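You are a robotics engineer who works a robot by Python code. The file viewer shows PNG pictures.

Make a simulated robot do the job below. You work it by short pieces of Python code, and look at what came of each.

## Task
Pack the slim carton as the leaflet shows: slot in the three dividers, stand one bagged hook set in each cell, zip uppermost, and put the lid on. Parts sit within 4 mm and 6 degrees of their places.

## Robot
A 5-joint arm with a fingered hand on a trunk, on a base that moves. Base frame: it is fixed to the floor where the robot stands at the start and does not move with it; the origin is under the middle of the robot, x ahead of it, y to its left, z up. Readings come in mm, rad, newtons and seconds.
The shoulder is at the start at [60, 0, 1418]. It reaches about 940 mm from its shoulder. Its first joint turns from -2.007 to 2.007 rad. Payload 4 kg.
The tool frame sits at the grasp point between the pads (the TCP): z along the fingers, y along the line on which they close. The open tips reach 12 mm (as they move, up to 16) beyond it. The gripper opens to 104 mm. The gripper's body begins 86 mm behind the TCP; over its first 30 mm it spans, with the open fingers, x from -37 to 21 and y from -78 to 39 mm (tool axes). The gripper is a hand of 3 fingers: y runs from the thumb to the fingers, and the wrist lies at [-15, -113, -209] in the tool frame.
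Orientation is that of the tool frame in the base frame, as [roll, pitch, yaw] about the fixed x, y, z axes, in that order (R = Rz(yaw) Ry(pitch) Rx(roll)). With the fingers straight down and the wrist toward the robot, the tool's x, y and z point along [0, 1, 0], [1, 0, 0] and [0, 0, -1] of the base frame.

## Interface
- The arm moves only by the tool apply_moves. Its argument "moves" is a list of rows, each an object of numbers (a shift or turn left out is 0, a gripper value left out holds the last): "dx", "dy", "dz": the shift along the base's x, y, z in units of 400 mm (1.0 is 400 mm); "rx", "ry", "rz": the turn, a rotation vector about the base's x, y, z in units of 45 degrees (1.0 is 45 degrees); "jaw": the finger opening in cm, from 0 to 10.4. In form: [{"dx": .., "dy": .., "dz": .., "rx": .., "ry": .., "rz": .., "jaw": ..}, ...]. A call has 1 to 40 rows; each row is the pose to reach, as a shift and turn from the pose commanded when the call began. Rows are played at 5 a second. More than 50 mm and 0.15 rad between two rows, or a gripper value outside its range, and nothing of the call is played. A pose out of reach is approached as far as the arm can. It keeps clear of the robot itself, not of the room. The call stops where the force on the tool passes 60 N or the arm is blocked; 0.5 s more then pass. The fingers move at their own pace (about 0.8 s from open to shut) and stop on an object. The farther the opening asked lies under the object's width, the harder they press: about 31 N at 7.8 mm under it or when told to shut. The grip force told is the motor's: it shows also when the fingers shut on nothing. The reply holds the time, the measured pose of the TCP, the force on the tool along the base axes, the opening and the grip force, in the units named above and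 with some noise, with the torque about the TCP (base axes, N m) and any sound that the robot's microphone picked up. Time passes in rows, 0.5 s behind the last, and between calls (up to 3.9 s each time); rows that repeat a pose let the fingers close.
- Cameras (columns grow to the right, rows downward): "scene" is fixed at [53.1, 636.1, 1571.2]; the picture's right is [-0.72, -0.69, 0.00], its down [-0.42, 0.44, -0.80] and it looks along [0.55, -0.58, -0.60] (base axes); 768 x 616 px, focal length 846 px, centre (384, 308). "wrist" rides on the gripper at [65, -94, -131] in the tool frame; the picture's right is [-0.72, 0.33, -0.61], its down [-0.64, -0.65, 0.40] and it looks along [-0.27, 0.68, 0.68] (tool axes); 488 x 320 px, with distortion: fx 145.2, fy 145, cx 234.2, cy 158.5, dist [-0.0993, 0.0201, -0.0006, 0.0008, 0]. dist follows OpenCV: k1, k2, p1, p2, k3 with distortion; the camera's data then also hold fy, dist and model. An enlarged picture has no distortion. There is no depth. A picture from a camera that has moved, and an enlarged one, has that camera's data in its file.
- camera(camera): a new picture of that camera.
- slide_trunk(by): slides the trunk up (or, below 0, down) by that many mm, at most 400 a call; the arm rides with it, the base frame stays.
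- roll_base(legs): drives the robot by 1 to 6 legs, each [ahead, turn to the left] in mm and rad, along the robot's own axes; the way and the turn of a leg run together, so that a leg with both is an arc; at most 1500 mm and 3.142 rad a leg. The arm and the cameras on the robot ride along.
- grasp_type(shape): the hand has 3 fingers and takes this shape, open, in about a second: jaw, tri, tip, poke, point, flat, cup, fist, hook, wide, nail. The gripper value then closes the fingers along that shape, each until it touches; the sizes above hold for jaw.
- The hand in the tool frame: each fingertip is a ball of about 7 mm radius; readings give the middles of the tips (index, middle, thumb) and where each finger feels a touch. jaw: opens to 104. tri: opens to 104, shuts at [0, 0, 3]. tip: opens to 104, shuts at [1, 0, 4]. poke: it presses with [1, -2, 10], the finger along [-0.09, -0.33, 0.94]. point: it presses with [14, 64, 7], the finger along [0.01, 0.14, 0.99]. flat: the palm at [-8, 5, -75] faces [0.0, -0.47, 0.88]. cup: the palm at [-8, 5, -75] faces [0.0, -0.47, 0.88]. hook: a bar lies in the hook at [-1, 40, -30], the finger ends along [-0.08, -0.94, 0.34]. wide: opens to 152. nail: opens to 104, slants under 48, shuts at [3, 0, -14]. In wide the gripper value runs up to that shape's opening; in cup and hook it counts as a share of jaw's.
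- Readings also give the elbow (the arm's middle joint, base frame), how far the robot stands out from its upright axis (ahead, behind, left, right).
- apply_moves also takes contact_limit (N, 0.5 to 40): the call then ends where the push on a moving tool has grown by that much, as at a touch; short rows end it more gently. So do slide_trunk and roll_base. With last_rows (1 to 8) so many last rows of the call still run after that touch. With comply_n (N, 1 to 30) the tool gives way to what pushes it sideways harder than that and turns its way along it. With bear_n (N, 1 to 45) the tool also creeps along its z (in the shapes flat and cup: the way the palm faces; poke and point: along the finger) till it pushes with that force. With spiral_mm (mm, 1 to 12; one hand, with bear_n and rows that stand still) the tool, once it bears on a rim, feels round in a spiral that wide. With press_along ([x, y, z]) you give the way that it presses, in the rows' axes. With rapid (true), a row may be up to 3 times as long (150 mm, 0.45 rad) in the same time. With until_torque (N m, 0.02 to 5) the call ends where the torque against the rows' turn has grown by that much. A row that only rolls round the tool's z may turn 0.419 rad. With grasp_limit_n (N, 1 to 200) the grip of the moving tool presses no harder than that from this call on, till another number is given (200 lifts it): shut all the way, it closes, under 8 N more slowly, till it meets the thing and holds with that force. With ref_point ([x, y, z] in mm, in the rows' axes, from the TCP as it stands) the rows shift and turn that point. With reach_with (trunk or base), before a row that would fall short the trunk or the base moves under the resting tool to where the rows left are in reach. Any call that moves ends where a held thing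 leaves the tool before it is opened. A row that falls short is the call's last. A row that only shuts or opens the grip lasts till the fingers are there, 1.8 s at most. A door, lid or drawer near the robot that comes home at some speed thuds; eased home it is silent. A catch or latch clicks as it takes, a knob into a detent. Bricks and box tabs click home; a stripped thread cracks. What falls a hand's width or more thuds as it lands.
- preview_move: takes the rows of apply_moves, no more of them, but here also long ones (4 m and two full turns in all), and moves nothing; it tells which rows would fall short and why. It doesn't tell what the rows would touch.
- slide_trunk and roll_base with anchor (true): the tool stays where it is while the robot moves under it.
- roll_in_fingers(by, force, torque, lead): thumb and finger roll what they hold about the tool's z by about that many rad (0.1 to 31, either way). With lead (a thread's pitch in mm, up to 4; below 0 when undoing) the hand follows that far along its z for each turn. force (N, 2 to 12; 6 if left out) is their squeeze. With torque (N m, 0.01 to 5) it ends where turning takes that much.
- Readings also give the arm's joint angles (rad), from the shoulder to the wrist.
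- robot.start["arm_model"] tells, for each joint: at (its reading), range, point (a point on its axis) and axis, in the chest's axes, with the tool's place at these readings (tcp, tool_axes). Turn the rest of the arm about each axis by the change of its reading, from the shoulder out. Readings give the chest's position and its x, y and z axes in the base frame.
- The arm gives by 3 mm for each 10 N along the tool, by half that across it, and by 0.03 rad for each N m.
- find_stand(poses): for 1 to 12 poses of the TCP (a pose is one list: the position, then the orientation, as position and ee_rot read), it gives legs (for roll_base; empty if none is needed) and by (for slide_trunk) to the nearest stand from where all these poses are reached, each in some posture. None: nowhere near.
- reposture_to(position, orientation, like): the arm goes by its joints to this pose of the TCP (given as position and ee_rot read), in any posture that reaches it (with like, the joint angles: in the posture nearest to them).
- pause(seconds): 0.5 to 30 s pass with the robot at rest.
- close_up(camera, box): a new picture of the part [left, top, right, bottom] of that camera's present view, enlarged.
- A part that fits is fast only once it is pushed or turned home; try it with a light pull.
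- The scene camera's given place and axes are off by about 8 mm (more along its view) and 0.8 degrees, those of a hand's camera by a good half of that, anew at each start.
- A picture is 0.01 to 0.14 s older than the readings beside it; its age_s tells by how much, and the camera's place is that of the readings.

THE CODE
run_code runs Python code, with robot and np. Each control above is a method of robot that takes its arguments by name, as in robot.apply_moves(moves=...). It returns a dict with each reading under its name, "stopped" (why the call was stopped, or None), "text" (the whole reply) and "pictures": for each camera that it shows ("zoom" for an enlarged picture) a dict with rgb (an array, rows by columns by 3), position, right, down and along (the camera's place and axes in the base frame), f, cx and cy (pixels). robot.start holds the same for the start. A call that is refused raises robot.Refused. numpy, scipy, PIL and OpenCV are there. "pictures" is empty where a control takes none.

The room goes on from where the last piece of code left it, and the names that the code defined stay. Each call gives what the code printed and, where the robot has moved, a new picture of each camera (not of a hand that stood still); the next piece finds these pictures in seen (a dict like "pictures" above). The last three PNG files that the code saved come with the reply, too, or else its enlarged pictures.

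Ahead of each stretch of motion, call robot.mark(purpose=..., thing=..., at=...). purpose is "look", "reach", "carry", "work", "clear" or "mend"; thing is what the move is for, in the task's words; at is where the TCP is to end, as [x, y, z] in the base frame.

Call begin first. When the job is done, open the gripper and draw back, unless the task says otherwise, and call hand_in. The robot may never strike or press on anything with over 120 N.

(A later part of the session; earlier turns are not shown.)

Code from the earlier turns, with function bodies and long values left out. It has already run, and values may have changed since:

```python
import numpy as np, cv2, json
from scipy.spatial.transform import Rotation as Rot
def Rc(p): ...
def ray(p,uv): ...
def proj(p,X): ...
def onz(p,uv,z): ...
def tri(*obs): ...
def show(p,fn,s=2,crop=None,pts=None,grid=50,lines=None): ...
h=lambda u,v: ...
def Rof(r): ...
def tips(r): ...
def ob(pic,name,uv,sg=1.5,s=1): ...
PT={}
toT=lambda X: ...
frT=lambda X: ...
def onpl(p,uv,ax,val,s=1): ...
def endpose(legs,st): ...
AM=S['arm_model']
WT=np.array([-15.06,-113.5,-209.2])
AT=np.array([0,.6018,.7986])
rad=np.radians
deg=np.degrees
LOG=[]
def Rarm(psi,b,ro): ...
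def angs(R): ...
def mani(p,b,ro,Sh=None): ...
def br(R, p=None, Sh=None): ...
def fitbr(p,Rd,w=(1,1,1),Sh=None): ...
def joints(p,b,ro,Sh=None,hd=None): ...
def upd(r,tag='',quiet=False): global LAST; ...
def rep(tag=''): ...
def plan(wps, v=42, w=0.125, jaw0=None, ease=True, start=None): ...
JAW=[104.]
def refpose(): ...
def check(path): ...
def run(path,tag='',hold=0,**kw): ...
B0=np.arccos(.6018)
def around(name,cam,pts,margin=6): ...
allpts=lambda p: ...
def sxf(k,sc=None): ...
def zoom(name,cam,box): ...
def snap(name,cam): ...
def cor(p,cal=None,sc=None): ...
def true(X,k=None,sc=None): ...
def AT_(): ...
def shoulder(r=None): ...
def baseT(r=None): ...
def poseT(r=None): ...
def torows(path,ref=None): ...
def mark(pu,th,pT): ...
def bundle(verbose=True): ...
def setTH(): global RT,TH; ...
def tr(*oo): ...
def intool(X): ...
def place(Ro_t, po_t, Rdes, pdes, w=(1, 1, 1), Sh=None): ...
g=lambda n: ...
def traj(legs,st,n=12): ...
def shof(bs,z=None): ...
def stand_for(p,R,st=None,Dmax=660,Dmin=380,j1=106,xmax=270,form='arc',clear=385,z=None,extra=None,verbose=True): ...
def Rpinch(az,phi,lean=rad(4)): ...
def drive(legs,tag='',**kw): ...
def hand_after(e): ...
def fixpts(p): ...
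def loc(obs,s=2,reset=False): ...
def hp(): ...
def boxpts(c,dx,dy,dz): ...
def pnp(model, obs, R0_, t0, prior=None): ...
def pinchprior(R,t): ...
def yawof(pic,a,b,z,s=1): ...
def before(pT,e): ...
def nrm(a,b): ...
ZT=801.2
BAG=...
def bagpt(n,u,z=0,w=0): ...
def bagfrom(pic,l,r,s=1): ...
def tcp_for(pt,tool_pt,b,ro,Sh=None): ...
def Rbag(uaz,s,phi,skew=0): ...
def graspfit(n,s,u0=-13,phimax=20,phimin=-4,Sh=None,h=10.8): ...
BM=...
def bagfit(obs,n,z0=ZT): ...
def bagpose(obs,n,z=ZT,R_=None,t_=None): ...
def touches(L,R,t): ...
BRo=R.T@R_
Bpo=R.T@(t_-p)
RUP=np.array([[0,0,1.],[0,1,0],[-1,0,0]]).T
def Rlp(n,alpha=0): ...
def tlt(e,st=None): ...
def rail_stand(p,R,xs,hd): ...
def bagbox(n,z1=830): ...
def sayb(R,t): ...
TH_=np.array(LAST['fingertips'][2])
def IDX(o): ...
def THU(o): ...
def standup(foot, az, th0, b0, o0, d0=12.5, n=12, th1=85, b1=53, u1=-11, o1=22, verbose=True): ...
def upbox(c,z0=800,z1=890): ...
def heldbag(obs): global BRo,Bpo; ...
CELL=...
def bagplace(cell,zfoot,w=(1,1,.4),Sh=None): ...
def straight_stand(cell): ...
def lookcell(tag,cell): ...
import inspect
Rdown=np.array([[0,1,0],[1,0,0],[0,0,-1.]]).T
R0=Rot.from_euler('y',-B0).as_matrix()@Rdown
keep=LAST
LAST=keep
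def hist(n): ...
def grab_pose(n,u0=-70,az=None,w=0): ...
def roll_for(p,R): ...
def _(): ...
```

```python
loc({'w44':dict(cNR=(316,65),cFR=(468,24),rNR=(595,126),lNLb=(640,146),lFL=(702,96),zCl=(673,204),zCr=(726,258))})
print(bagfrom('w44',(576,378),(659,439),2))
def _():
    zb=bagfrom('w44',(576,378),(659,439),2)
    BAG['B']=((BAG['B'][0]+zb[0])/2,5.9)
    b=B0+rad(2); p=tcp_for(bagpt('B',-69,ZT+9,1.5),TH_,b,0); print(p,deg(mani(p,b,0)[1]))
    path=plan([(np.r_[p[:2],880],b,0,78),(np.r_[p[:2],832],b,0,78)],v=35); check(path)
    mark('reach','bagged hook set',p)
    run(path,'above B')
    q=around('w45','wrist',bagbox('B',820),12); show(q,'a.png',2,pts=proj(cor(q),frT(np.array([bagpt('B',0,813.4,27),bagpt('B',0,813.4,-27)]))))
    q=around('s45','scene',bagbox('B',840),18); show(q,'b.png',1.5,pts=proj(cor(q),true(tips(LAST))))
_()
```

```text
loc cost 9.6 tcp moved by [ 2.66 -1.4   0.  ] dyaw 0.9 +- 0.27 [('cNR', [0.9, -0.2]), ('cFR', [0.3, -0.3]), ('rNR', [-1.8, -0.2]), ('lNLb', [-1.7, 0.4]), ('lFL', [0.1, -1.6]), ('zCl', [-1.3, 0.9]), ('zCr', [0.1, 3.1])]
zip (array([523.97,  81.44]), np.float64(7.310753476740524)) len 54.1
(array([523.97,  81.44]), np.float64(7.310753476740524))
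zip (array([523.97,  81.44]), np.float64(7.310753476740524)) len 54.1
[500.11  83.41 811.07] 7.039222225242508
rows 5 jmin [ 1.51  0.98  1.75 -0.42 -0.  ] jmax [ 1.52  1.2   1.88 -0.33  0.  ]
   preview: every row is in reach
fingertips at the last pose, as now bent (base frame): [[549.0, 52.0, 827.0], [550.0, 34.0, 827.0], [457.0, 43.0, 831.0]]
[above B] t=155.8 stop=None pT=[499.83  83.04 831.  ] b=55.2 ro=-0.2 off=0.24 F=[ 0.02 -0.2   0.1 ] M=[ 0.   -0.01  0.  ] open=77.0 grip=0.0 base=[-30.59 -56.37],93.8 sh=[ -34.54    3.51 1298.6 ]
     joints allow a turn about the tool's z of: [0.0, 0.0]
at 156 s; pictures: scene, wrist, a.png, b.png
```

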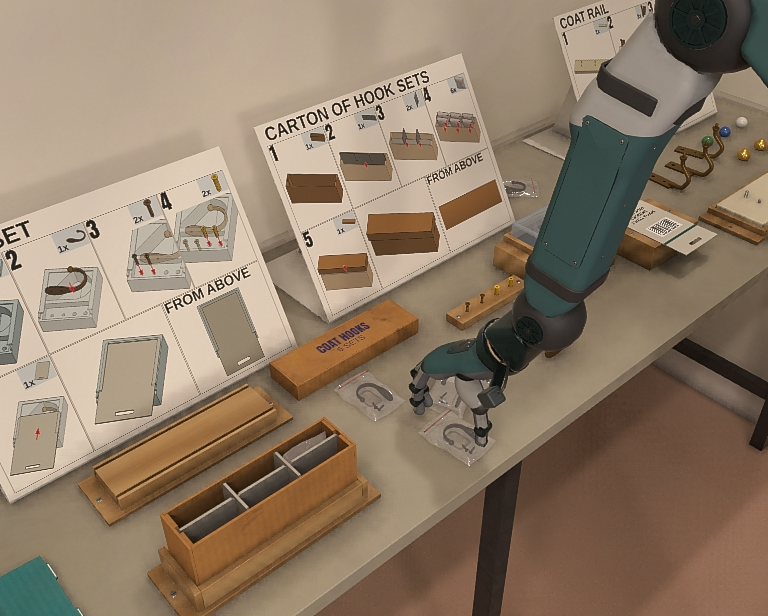

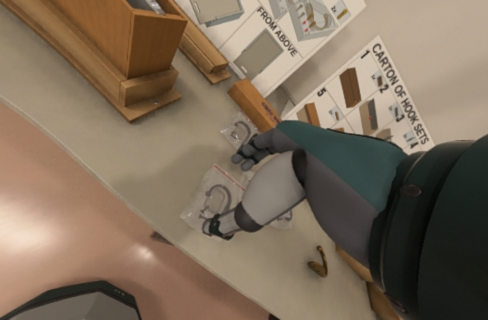

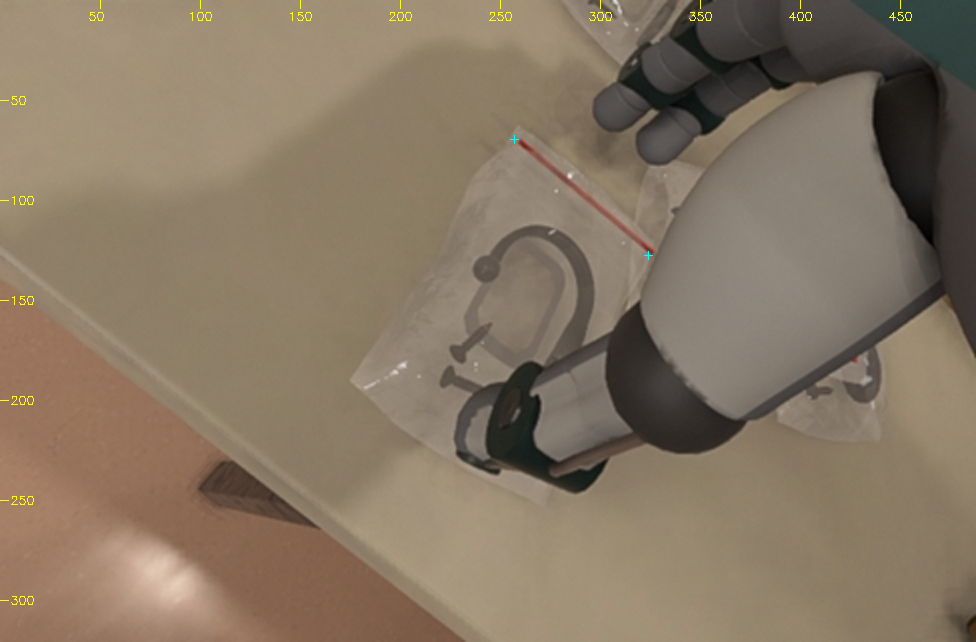

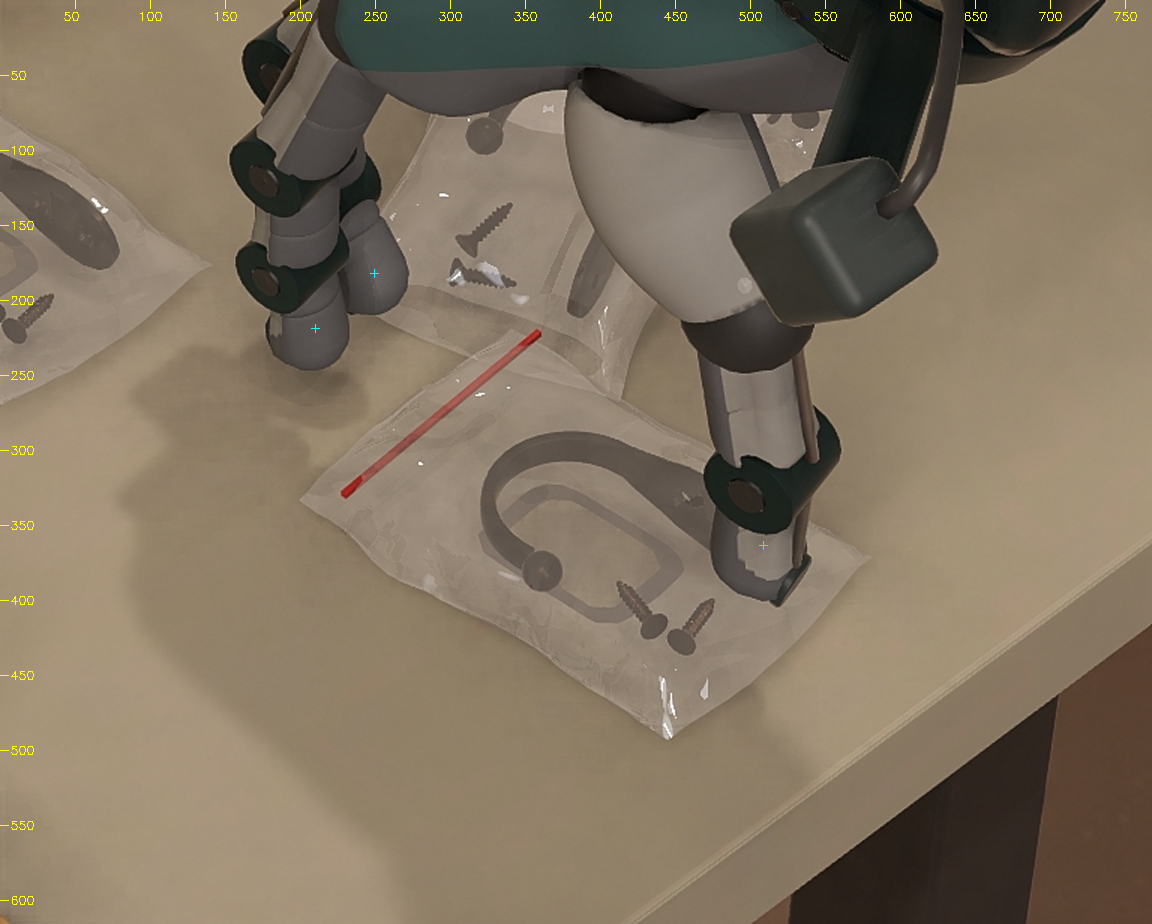

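```python
def press_tip(tag,dp=(0,0),zt=812.4,o=62,dpitch=30):
    p0,Rr=refpose(); b=B0+rad(2); p=np.r_[p0[:2]+dp,zt]
    mark('reach','bagged hook set',p)
    run(plan([(p,b,0,JAW[0])],v=5,ease=False),'press '+tag,contact_limit=3)
    p0,Rr=refpose(); b0,ro0,_=br(Rr,p0); c=p0+Rr@TH_; print('thumb',c)
    path=[(p0,Rr,float(o),b0,ro0)]*3
    for s in np.linspace(0,1,9)[1:]:
        bb=b0-rad(dpitch)*s; q=tcp_for(c,TH_,bb,0); path.append((q,mani(q,bb,0)[0],float(o),bb,0.))
    mark('work','bagged hook set',path[-1][0])
    run(path,'tip '+tag,contact_limit=12,grasp_limit_n=3)
    return c
def looktip(tag,c,az):
    e=np.array([np.cos(az),np.sin(az),0]); n=np.array([-e[1],e[0],0]); pts=frT(np.array([np.r_[c[:2],0]+u*e+w*n+[0,0,z] for u in (-5,90) for w in (-35,35) for z in (800,875)]))
    q=around('w'+tag,'wrist',pts,2); show(q,'a.png',2)
    q=around('s'+tag,'scene',pts,4); show(q,'b.png',1,pts=proj(cor(q),true(tips(LAST))))
THC=press_tip('B',dp=(1.2,0)); looktip('46',THC,rad(7))
```

```text
[press B] t=157.5 stop=stopped in row 4: the force on the tool changed by as much as was asked; the commanded pose now lies on the row's line, as far along as the tool got pT=[502.14  85.08 814.5 ] b=54.7 ro=0.1 off=-0.08 F=[-0.63  0.35  2.1 ] M=[-0.01 -0.1   0.02] open=77.0 grip=0.0 base=[-30.79 -56.39],93.8 sh=[ -34.74    3.49 1298.6 ]
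     touch: [-, [-10.0, 46.4, 11.8], -] | joints allow a turn about the tool's z of: [0.0, 0.0] | stopped in row 4: the force on the tool changed by as much as was asked; the commanded pose now lies on the row's line, as far along as the tool got
thumb [455.66  79.11 813.39]
[tip B] t=160.1 stop=None pT=[494.11  82.97 837.7 ] b=25.0 ro=0.2 off=0.03 F=[ 0.3   0.03 -0.5 ] M=[ 0.02  0.02 -0.02] open=64.2 grip=2.6 base=[-30.69 -56.38],93.8 sh=[ -34.64    3.5  1298.5 ]
     touch: [[7.0, 35.7, -4.6], -, [-0.2, -34.9, 5.7]] | joints allow a turn about the tool's z of: [0.0, 0.0]
at 160 s; pictures: scene, wrist, a.png, b.png
```

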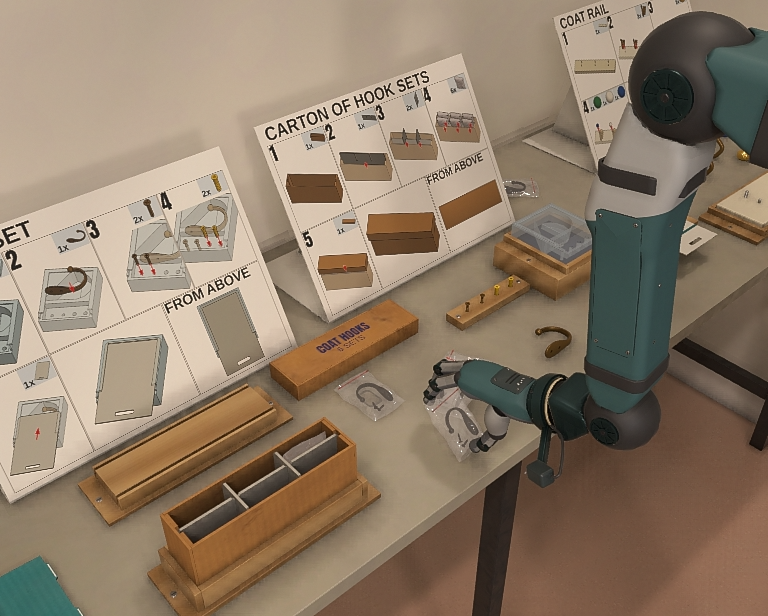

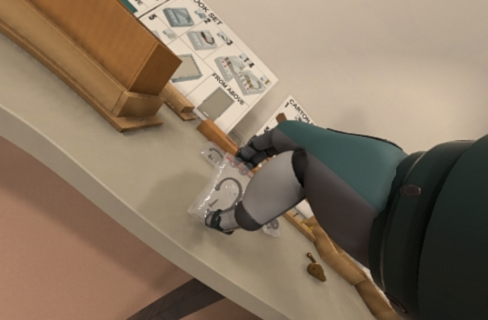

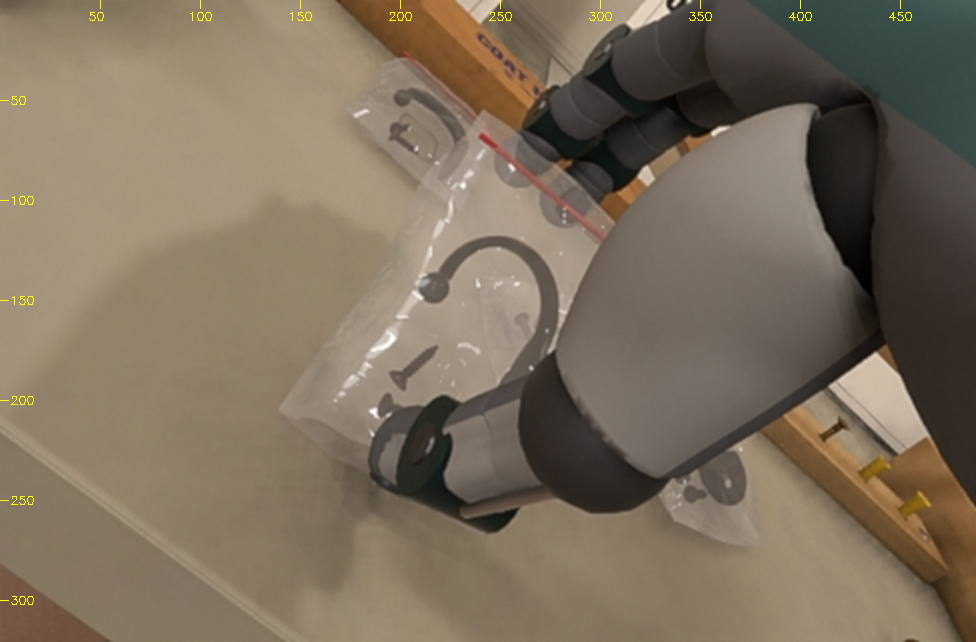

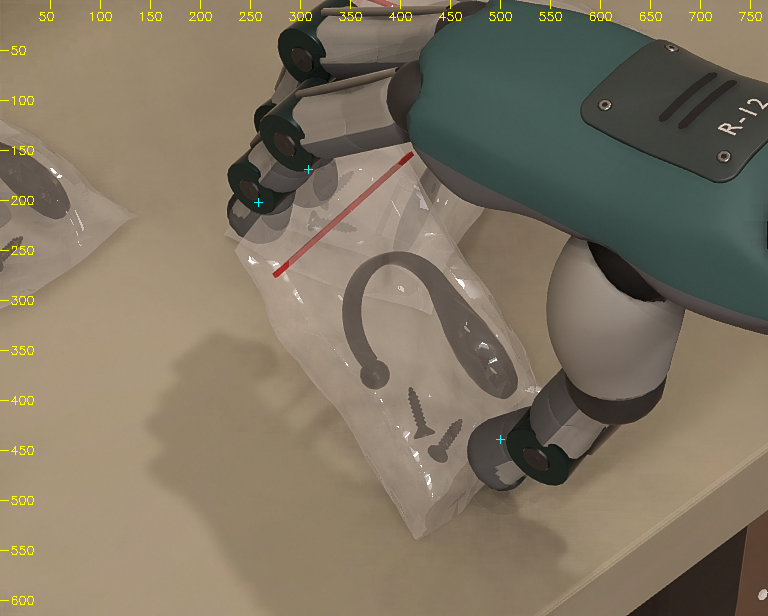

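```python
def fit_tilt(obs,az,th=45):
    Ri=Rot.from_euler('ZY',[az,-rad(th)]).as_matrix()
    Rb,tb=pnp(BM,obs,Ri,hp()+[25,0,20])
    u=Rb[:,0]; foot=tb+Rb@np.array([-72,0,3.4]); print('tilt',round(deg(np.arcsin(u[2])),1),'az',round(deg(np.arctan2(-Rb[0,1],Rb[1,1])),1),'side',round(deg(np.arcsin(Rb[2,1])),1),'foot',foot,'tips',((toT(true(tips(LAST)))-tb)@Rb).round(1).tolist(),'arm az',round(deg(mani(hp(),br(poseT()[1],hp())[0],0)[1]),1))
    return foot,deg(np.arcsin(u[2]))
foot,th=fit_tilt({'w46':(2,dict(zl=(482,135),ball=(432,287),bl=(279,408),tl=(484,112))),'s46':(1,dict(zl=(275,275),zr=(411,154),ball=(375,374),bl=(417,540)))},rad(7))
path=standup(foot,rad(7),th,25,64); print(hp())
```

```text
pnp cost 31.4 t [520.    83.81 847.1 ] +- [0.3  0.23 0.39] rot [0.66 1.43 2.42] +- [0.69 0.67 0.52] [('zl', [-1.0, 0.1]), ('ball', [-0.4, 0.4]), ('bl', [-2.5, -0.3]), ('zl', [0.4, -0.9]), ('zr', [-0.1, -0.8]), ('ball', [0.8, -0.7])]
tilt 43.7 az 9.4 side 0.9 foot [466.2   75.61 799.85] tips [[11.9, 7.8, -3.7], [10.2, -9.6, -2.5], [-63.9, 4.8, 18.8]] arm az 6.9
47 28 64 gam 40 idx 3.7 -10.1 thumb u,z -69.1 20.3 [490.37  78.88 833.28]
51 30 60 gam 33 idx 1.8 -9.5 thumb u,z -63.9 26.7 [487.11  78.47 838.29]
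54 33 56 gam 26 idx -0.0 -8.8 thumb u,z -58.4 32.1 [483.74  78.05 842.89]
57 36 52 gam 19 idx -1.9 -7.8 thumb u,z -52.6 36.6 [480.26  77.61 847.09]
61 38 49 gam 12 idx -3.7 -6.5 thumb u,z -46.8 40.3 [476.65  77.15 850.88]
64 41 45 gam 6 idx -5.4 -5.0 thumb u,z -40.9 43.1 [472.92  76.68 854.27]
68 44 41 gam -1 idx -6.8 -4.5 thumb u,z -35.0 43.9 [470.27  76.35 856.92]
71 46 37 gam -8 idx -7.6 -4.5 thumb u,z -28.8 43.2 [468.45  76.11 859.55]
75 49 33 gam -15 idx -8.4 -4.5 thumb u,z -23.1 41.6 [466.68  75.87 861.72]
78 52 30 gam -22 idx -9.2 -4.5 thumb u,z -18.1 39.2 [464.96  75.65 863.42]
82 53 26 gam -27 idx -10.1 -4.5 thumb u,z -14.9 36.0 [463.2   75.42 864.14]
85 53 22 gam -31 idx -11.0 -4.5 thumb u,z -13.0 32.5 [461.4   75.18 864.13]
[494.11  82.97 837.7 ]
at 160 s; pictures: none, as the robot has not moved
```

```python
def stand_pinch(foot,az,th,d0=9,b0=None,o0=None):
    p0,Rr=refpose(); bb=deg(br(Rr,p0)[0]) if b0 is None else b0
    path=standup(np.array(foot,float),az,th,bb,LAST['opening'] if o0 is None else o0,d0=d0,verbose=False); q=path[-1]; e=np.array([np.cos(az),np.sin(az),0])
    print('first step',path[0][0]-p0)
    path+=[(q[0]+2*e,q[1],0.,q[3],q[4])]*2; check(path)
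    mark('work','bagged hook set',path[-1][0])
    run(path,'stand up',grasp_limit_n=6)
def lookup(tag):
    p=hp(); pts=upbox(p[:2],p[2]-78,p[2]+20)
    q=around('w'+tag,'wrist',pts,6); show(q,'a.png',2)
    q=around('s'+tag,'scene',pts,10); show(q,'b.png',1,pts=proj(cor(q),true(tips(LAST))))
stand_pinch([467,78.5,802.5],rad(7),44); lookup('47')
```

```text
first step [-3.12 -1.41  1.89]
rows 14 jmin [ 1.52  1.08  1.9  -1.19  0.  ] jmax [ 1.52  1.35  1.98 -0.54  0.  ]
   preview: every row is in reach
fingertips at the last pose, as now bent (base frame): [[507.0, 49.0, 863.0], [506.0, 32.0, 863.0], [428.0, 41.0, 863.0]]
[stand up] t=163.4 stop=None pT=[463.03  78.18 866.5 ] b=52.7 ro=-0.3 off=0.06 F=[ 0.17 -0.79  0.  ] M=[-0.01  0.05 -0.01] open=17.9 grip=4.6 base=[-30.79 -56.39],93.8 sh=[ -34.74    3.49 1298.6 ]
     touch: [[6.3, 7.1, 3.9], [-11.4, 7.5, 3.0], [1.5, -11.4, 2.9]] | joints allow a turn about the tool's z of: [0.0, 0.0]
at 163 s; pictures: scene, wrist, a.png, b.png
```

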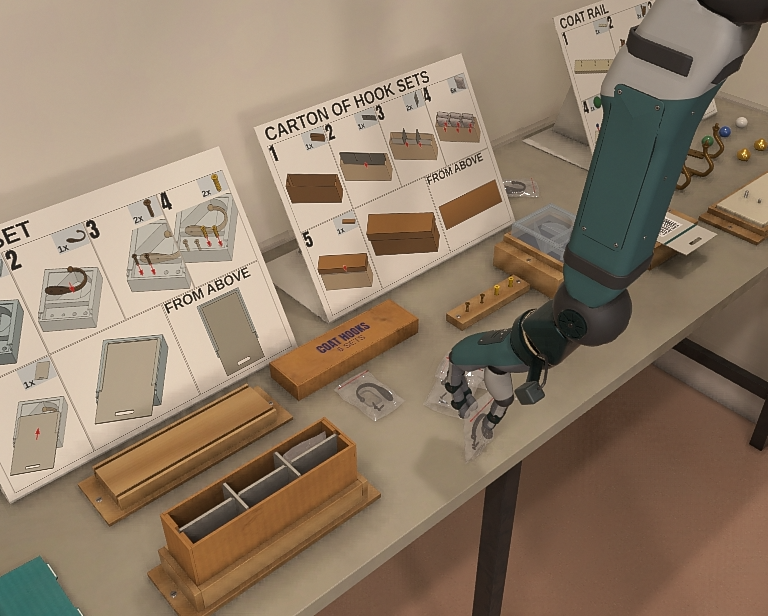

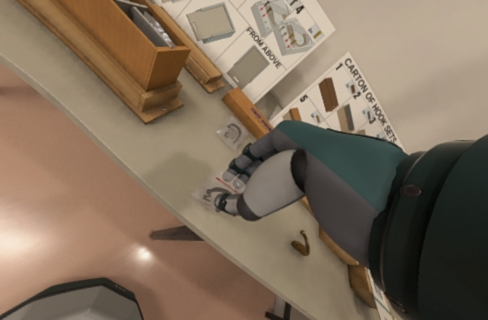

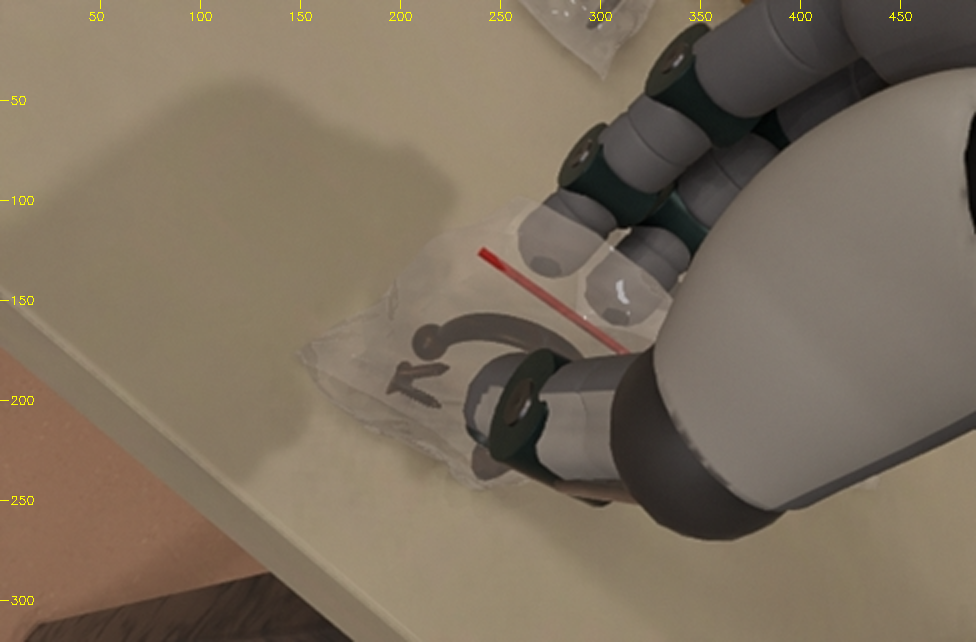

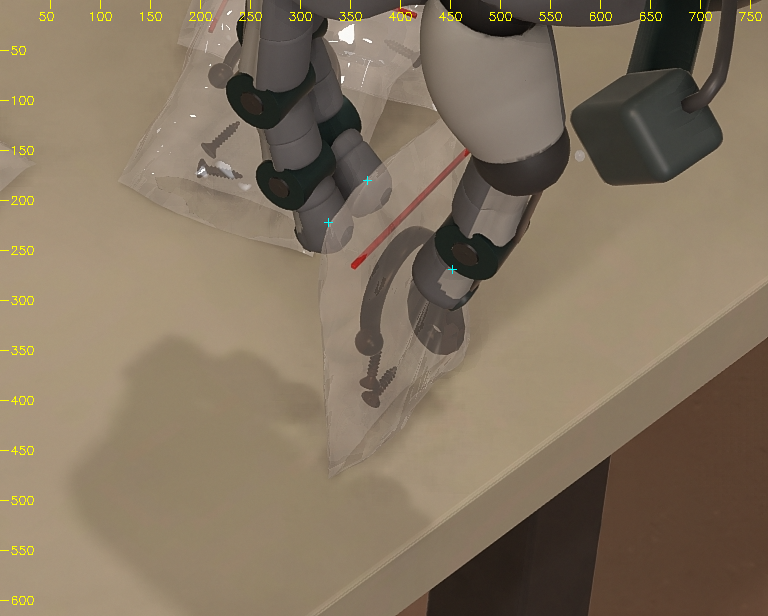

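```python
def lift_go(cell,zc=984,go=True):
    p0,Rr=refpose(); b0,ro0,_=br(Rr,p0)
    Rq=Rarm(0,rad(49),0); pq=np.r_[CELL[cell]+[-1,2],zc]; legs=roll_for(pq,Rq); e=traj(legs,baseT())[-1]; pre=before(pq,e); print(legs,pre)
    path=[(p0,Rr,0.,b0,ro0),(p0+[0,0,3],Rr,0.,b0,ro0),(p0+[0,0,10],Rr,0.,b0,ro0)]
    path+=plan([(p0+[6,-3,45],b0,0,0),(pre,rad(49),0,0)],v=22,start=np.r_[p0+[0,0,10],b0,ro0,0]); check(path)
    mark('carry','bagged hook set',np.r_[CELL[cell],910])
    run(path,'lift',grasp_limit_n=10)
    if go and LAST['opening']>9 and not LAST['stopped']: drive(legs,'to cell'); return True
    return legs
heldbag({'w47':(2,dict(zl=(480,250),ball=(428,342),bl=(298,357),t1=(446,368),t2=(441,405))),'s47':(1,dict(zl=(352,267),ball=(369,342),bl=(329,476)))})
cell=('n','R')
if lift_go(cell) is True: lookcell('48',cell)
```

```text
pnp cost 15.5 t [476.6   73.31 866.46] +- [0.59 0.47 0.75] rot [-2.25  6.58 14.64] +- [0.35 0.34 0.68] [('zl', [-1.0, 0.8]), ('ball', [0.4, 0.4]), ('bl', [-0.6, -0.3]), ('zl', [-0.5, -0.2]), ('ball', [-0.4, -0.8])]
  tips in bag axes [[-3.1, 12.8, -2.2], [-3.0, -5.1, -1.4], [-6.5, 10.6, 30.4]]
[[np.float64(261.41982433107756), 0]] [528.58  18.55 984.  ]
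rows 12 jmin [ 1.52  0.82  1.96 -0.55 -0.  ] jmax [ 1.64  1.08  2.03 -0.35  0.  ]
   preview: every row is in reach
fingertips at the last pose, as now bent (base frame): [[541.0, -19.0, 981.0], [541.0, -36.0, 981.0], [509.0, -22.0, 980.0]]
[lift] t=166.3 stop=None pT=[529.69  20.18 984.6 ] b=49.1 ro=0.4 off=0.15 F=[-0.38 -0.23  0.3 ] M=[0.02 0.01 0.02] open=17.1 grip=10.4 base=[-30.7  -56.28],93.8 sh=[ -34.65    3.6  1298.5 ]
     touch: [[6.1, 7.6, 3.2], [-12.5, 9.7, 3.2], [0.2, -10.2, 3.1]] | joints allow a turn about the tool's z of: [0.0, 0.0]
[to cell] t=168.0 stop=None pT=[513.28 283.55 983.9 ] b=49.1 ro=0.0 off=-0.09 F=[ 0.07  0.31 -0.7 ] M=[-0.04  0.04 -0.02] open=17.1 grip=9.9 base=[-48.17 208.69],93.8 sh=[ -52.13  268.56 1299.17]
     touch: [[6.2, 8.1, 2.4], [-11.7, 9.7, 2.6], [-0.4, -9.6, 3.0]]
at 168 s; pictures: scene, wrist, a.png, b.png, c.png
```

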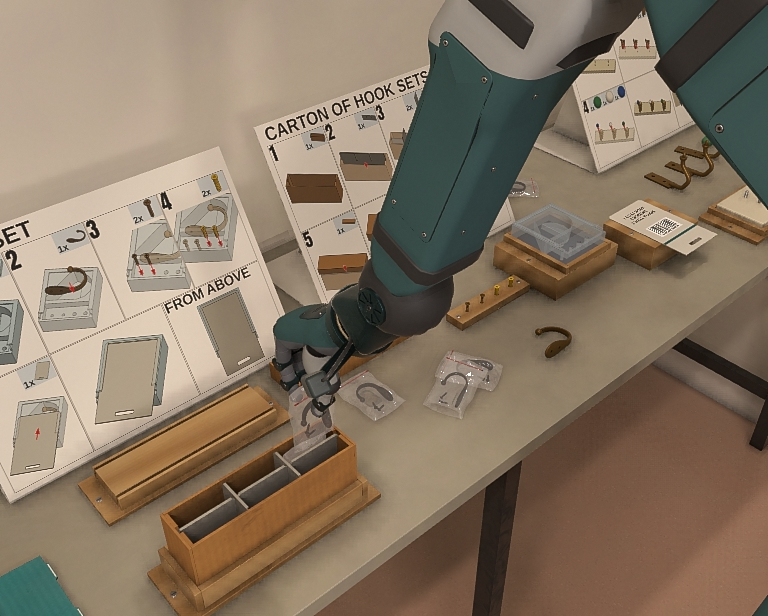

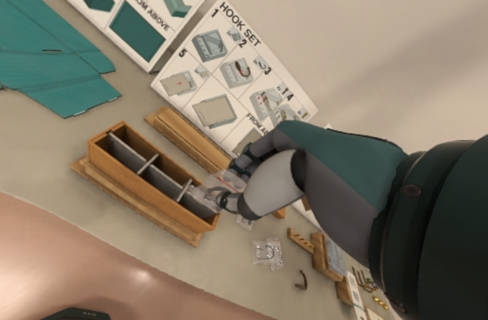

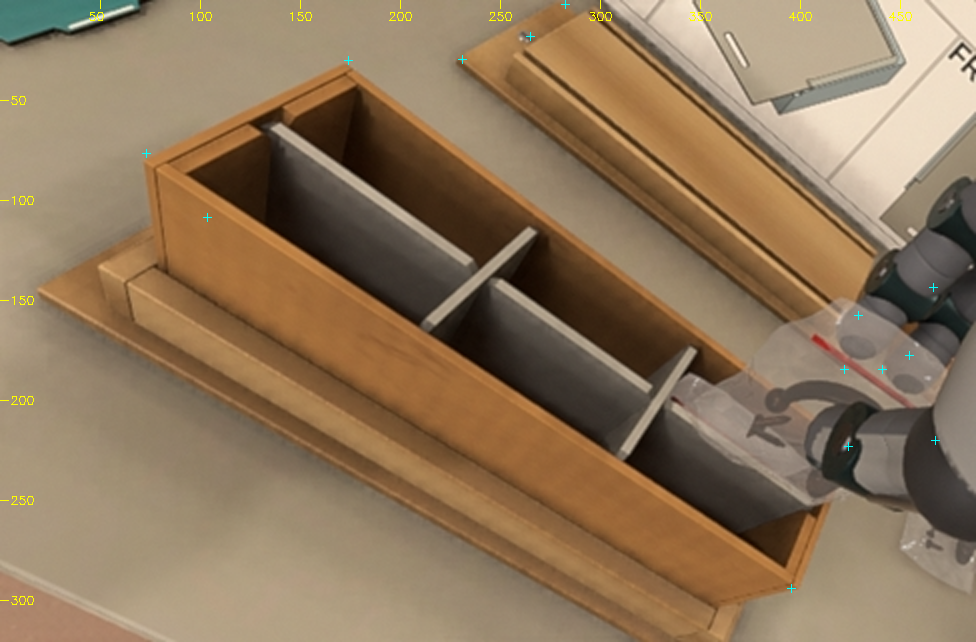

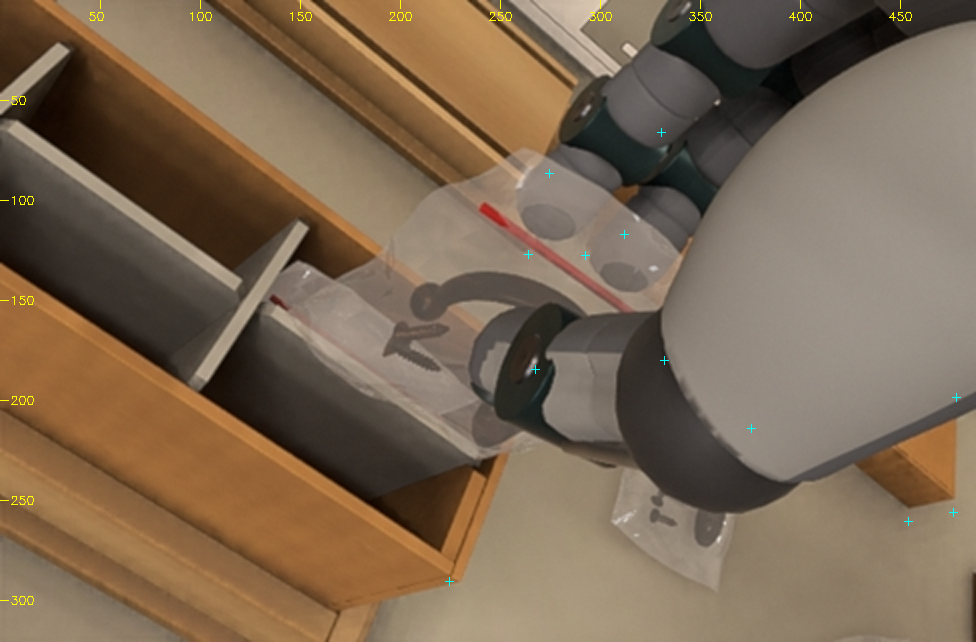

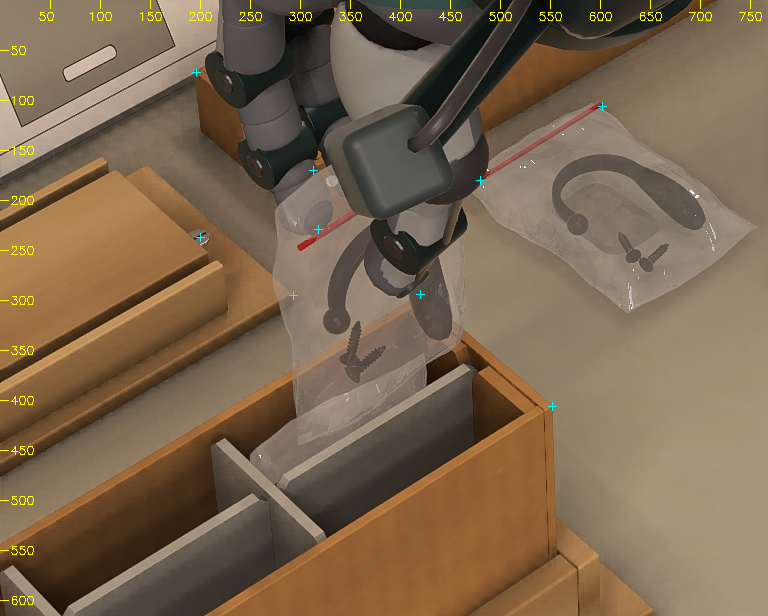

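```python
loc({'w48':dict(cNL=(146,165),cFL=(349,66),cNR=(798,586),rNL=(456,58),scrRL=(524,38)),'w48h':dict(cNR=(457,580))})
def plan_in(cell,obs):
    Rb,tb=heldbag(obs)
    # the faces' middle is known by touch: it lies between the fingertips
    T=(toT(true(tips(LAST)))-tb)@Rb; zmid=(T[:2,2].mean()+T[2,2])/2; zf=(zmid+10)/2
    o=place(BRo,Bpo+BRo@np.array([-73,0,zf]),RUP,np.r_[CELL[cell],903],(1,1,.4))
    print('zmid',round(zmid,1),'foot now',tb+Rb@np.array([-73,0,zf]),'cell',CELL[cell],'-> tcp',o[0],'b',round(deg(o[1]),1),'ro',round(deg(o[2]),1),'err',o[3],'now',hp())
    return o
o=plan_in(cell,{'w48h':(2,dict(zl=(482,206),ball=(426,300),t1=(447,328),t2=(440,369),tl=(527,149))),'s48':(1,dict(zl=(299,248),ball=(336,321),bl=(298,445),t1=(357,321),t2=(386,346)))})
```

```text
loc cost 4.4 tcp moved by [-0.75  2.6   0.  ] dyaw -0.97 +- 0.16 [('cNL', [0.2, -0.4]), ('cFL', [-1.3, -0.0]), ('cNR', [-0.2, 0.3]), ('rNL', [0.7, 1.4]), ('scrRL', [0.2, -0.9]), ('cNR', [0.5, -0.1])]
pnp cost 22.8 t [522.42 281.97 991.5 ] +- [0.88 0.62 1.11] rot [-1.62  2.    6.63] +- [0.27 0.37 0.73] [('ball', [0.6, 0.6]), ('tl', [1.1, -2.0]), ('zl', [-0.1, 0.5]), ('t2', [-0.6, -0.1])]
  tips in bag axes [[-10.0, 10.1, -5.0], [-10.6, -7.6, -5.0], [-11.7, 7.5, 25.1]]
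zmid 10.1 foot now [510.03 278.61 918.94] cell [512.37 277.4 ] -> tcp [513.   282.22 968.26] b 47.2 ro 3.6 err [ 0.63 -0.03  3.4 ] now [512.53 286.15 983.9 ]
at 168 s; pictures: none, as the robot has not moved
```

```python
def put_in(o,cell,zend=908.8,tag=''):
    p,b,ro,_=o; pf=np.r_[p[:2],zend]
    path=plan([(p+[0,0,2],b,ro,0),(p-[0,0,18],b,ro,0),(pf,b,ro,0)],v=7,ease=False)
    mark('carry','bagged hook set',pf)
    run(path,'in'+tag,contact_limit=4)
    return hp()[2]<zend+3.5
def let_go(nxt=None):
    p0,Rr=refpose(); b0,ro0,_=br(Rr,p0)
    mark('clear','bagged hook set',p0+[0,0,30] if nxt is None else nxt[-1][0])
    path=[(p0,Rr,22.,b0,ro0),(p0,Rr,30.,b0,ro0)]+plan([(p0+[0,0,14],b0,ro0,36)]+(nxt or [(p0+[0,0,30],b0,0,45)]),v=30,jaw0=30)
    run(path,'let go')
def lookin(tag):
    pts=frT(np.array([[x,y,z] for x in (497,555) for y in (238,449) for z in (880,900)]))
    q=around('w'+tag,'wrist',pts,4); show(q,'a.png',2,pts=fixpts(q))
    q=around('s'+tag,'scene',pts,6); show(q,'b.png',1.5,pts=fixpts(q))
ok=put_in(o,cell); print(ok)
q=around('s49','scene',upbox(CELL[cell],880,935),14); show(q,'b.png',1,pts=fixpts(q))
q=around('s49b','scene',np.r_[bagbox('D',830),frT(np.array([[500,50,800],[565,72,800]]))],8); show(q,'c.png',1.5,pts=fixpts(q))
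```

```text
[in] t=171.9 stop=stopped in row 11: the force on the tool changed by as much as was asked; the commanded pose now lies on the row's line, as far along as the tool got pT=[512.36 280.92 910.8 ] b=47.1 ro=3.8 off=0.10 F=[0.27 0.42 1.3 ] M=[ 0.02  0.01 -0.01] open=17.0 grip=10.3 base=[-51.35 218.86],92.8 sh=[ -54.29  278.79 1298.9 ]
     touch: [[5.4, 8.2, 3.6], [-13.1, 9.1, 3.5], [-0.3, -10.7, 3.8]] | joints allow a turn about the tool's z of: [0.0, 0.0] | stopped in row 11: the force on the tool changed by as much as was asked; the commanded pose now lies on the row's line, as far along as the tool got
True
at 172 s; pictures: scene, wrist, b.png, c.png
```

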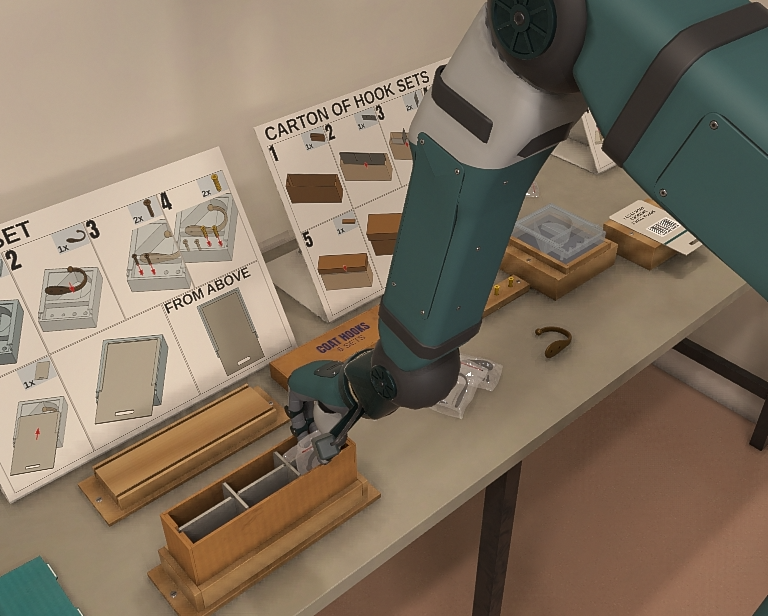

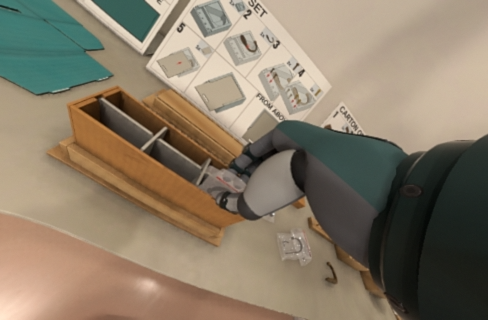

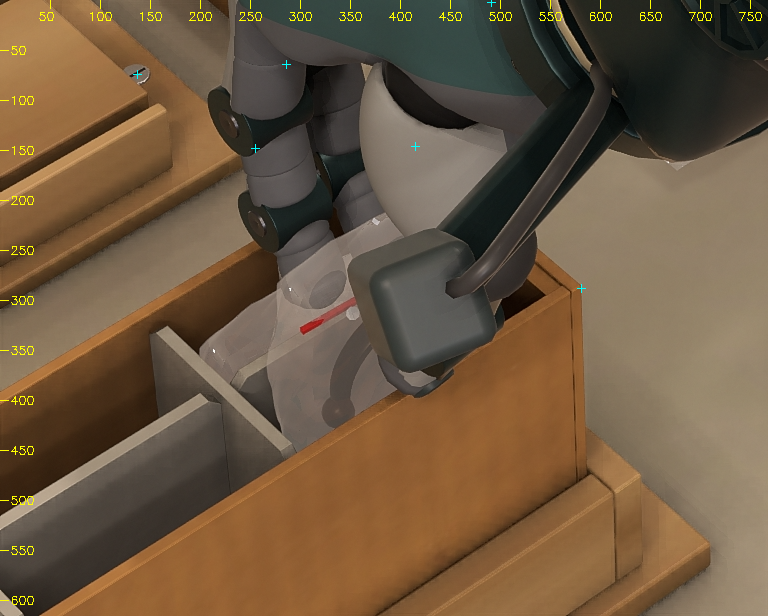

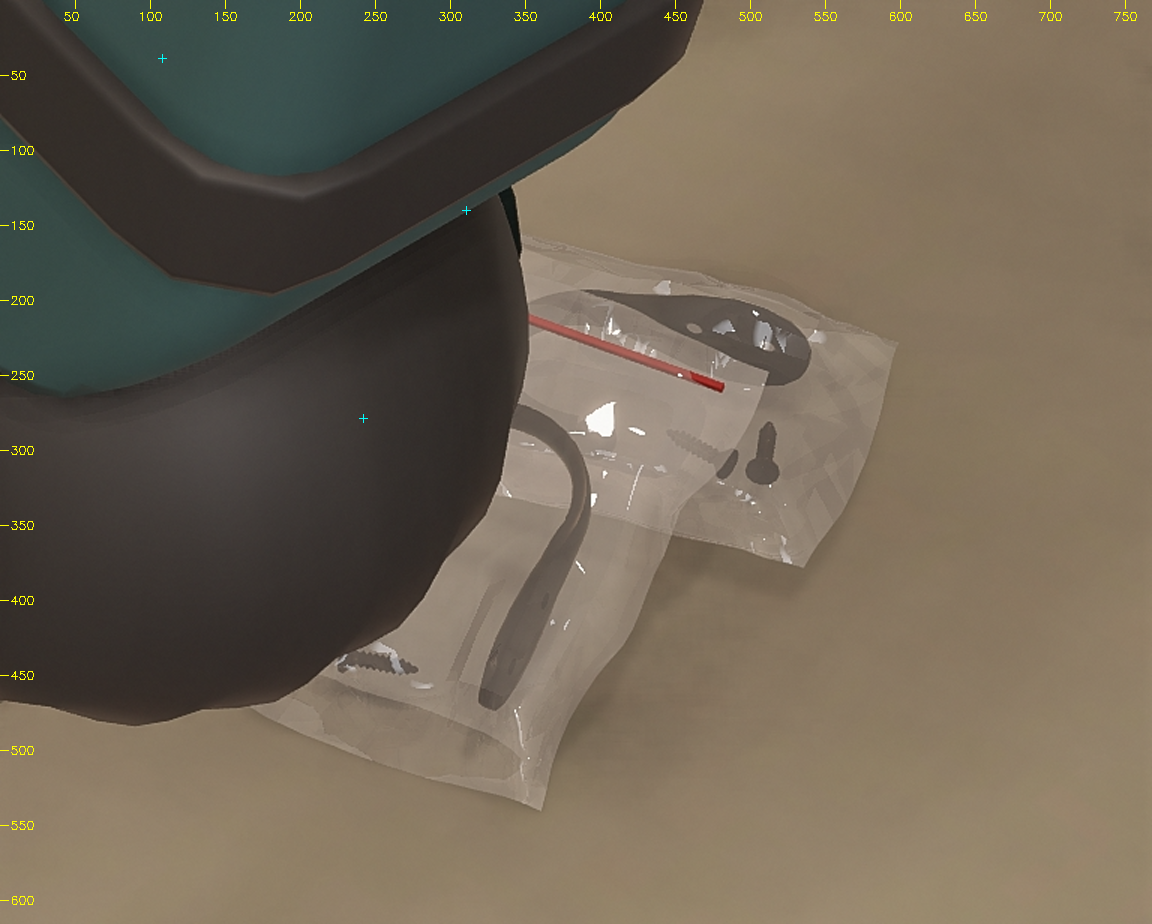

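```python
def _():
    b=B0+rad(2); R=Rarm(rad(BAG['C'][1]),b,0); p=bagpt('C',10,ZT+8)-R@IDX(100)+[0,2,0]; legs=roll_for(p,R); e=traj(legs,baseT())[-1]; pre=before(np.r_[p[:2],932],e); print(p,legs,pre)
    p0=hp()
    let_go([(p0+[12,4,28],rad(50),0,50),(pre,b,0,100)])
    lookin('50')
    q=around('s50b','scene',np.r_[bagbox('D',830),bagbox('C',820),frT(np.array([[500,50,800],[565,72,800]]))],8); show(q,'c.png',1.5,pts=fixpts(q))
    return legs
legsC=_()
```

```text
[605.31 115.25 815.39] [[np.float64(-200.40266150301937), 0]] [595.48 315.41 932.  ]
[let go] t=174.6 stop=None pT=[596.31 316.63 931.8 ] b=55.1 ro=0.2 off=0.07 F=[-0.01 -1.1  -0.3 ] M=[-0.    0.01  0.02] open=97.5 grip=0.1 base=[-51.14 218.77],92.8 sh=[ -54.09  278.7  1298.9 ]
     joints allow a turn about the tool's z of: [0.0, 0.0]
at 175 s; pictures: scene, wrist, a.png, b.png, c.png
```

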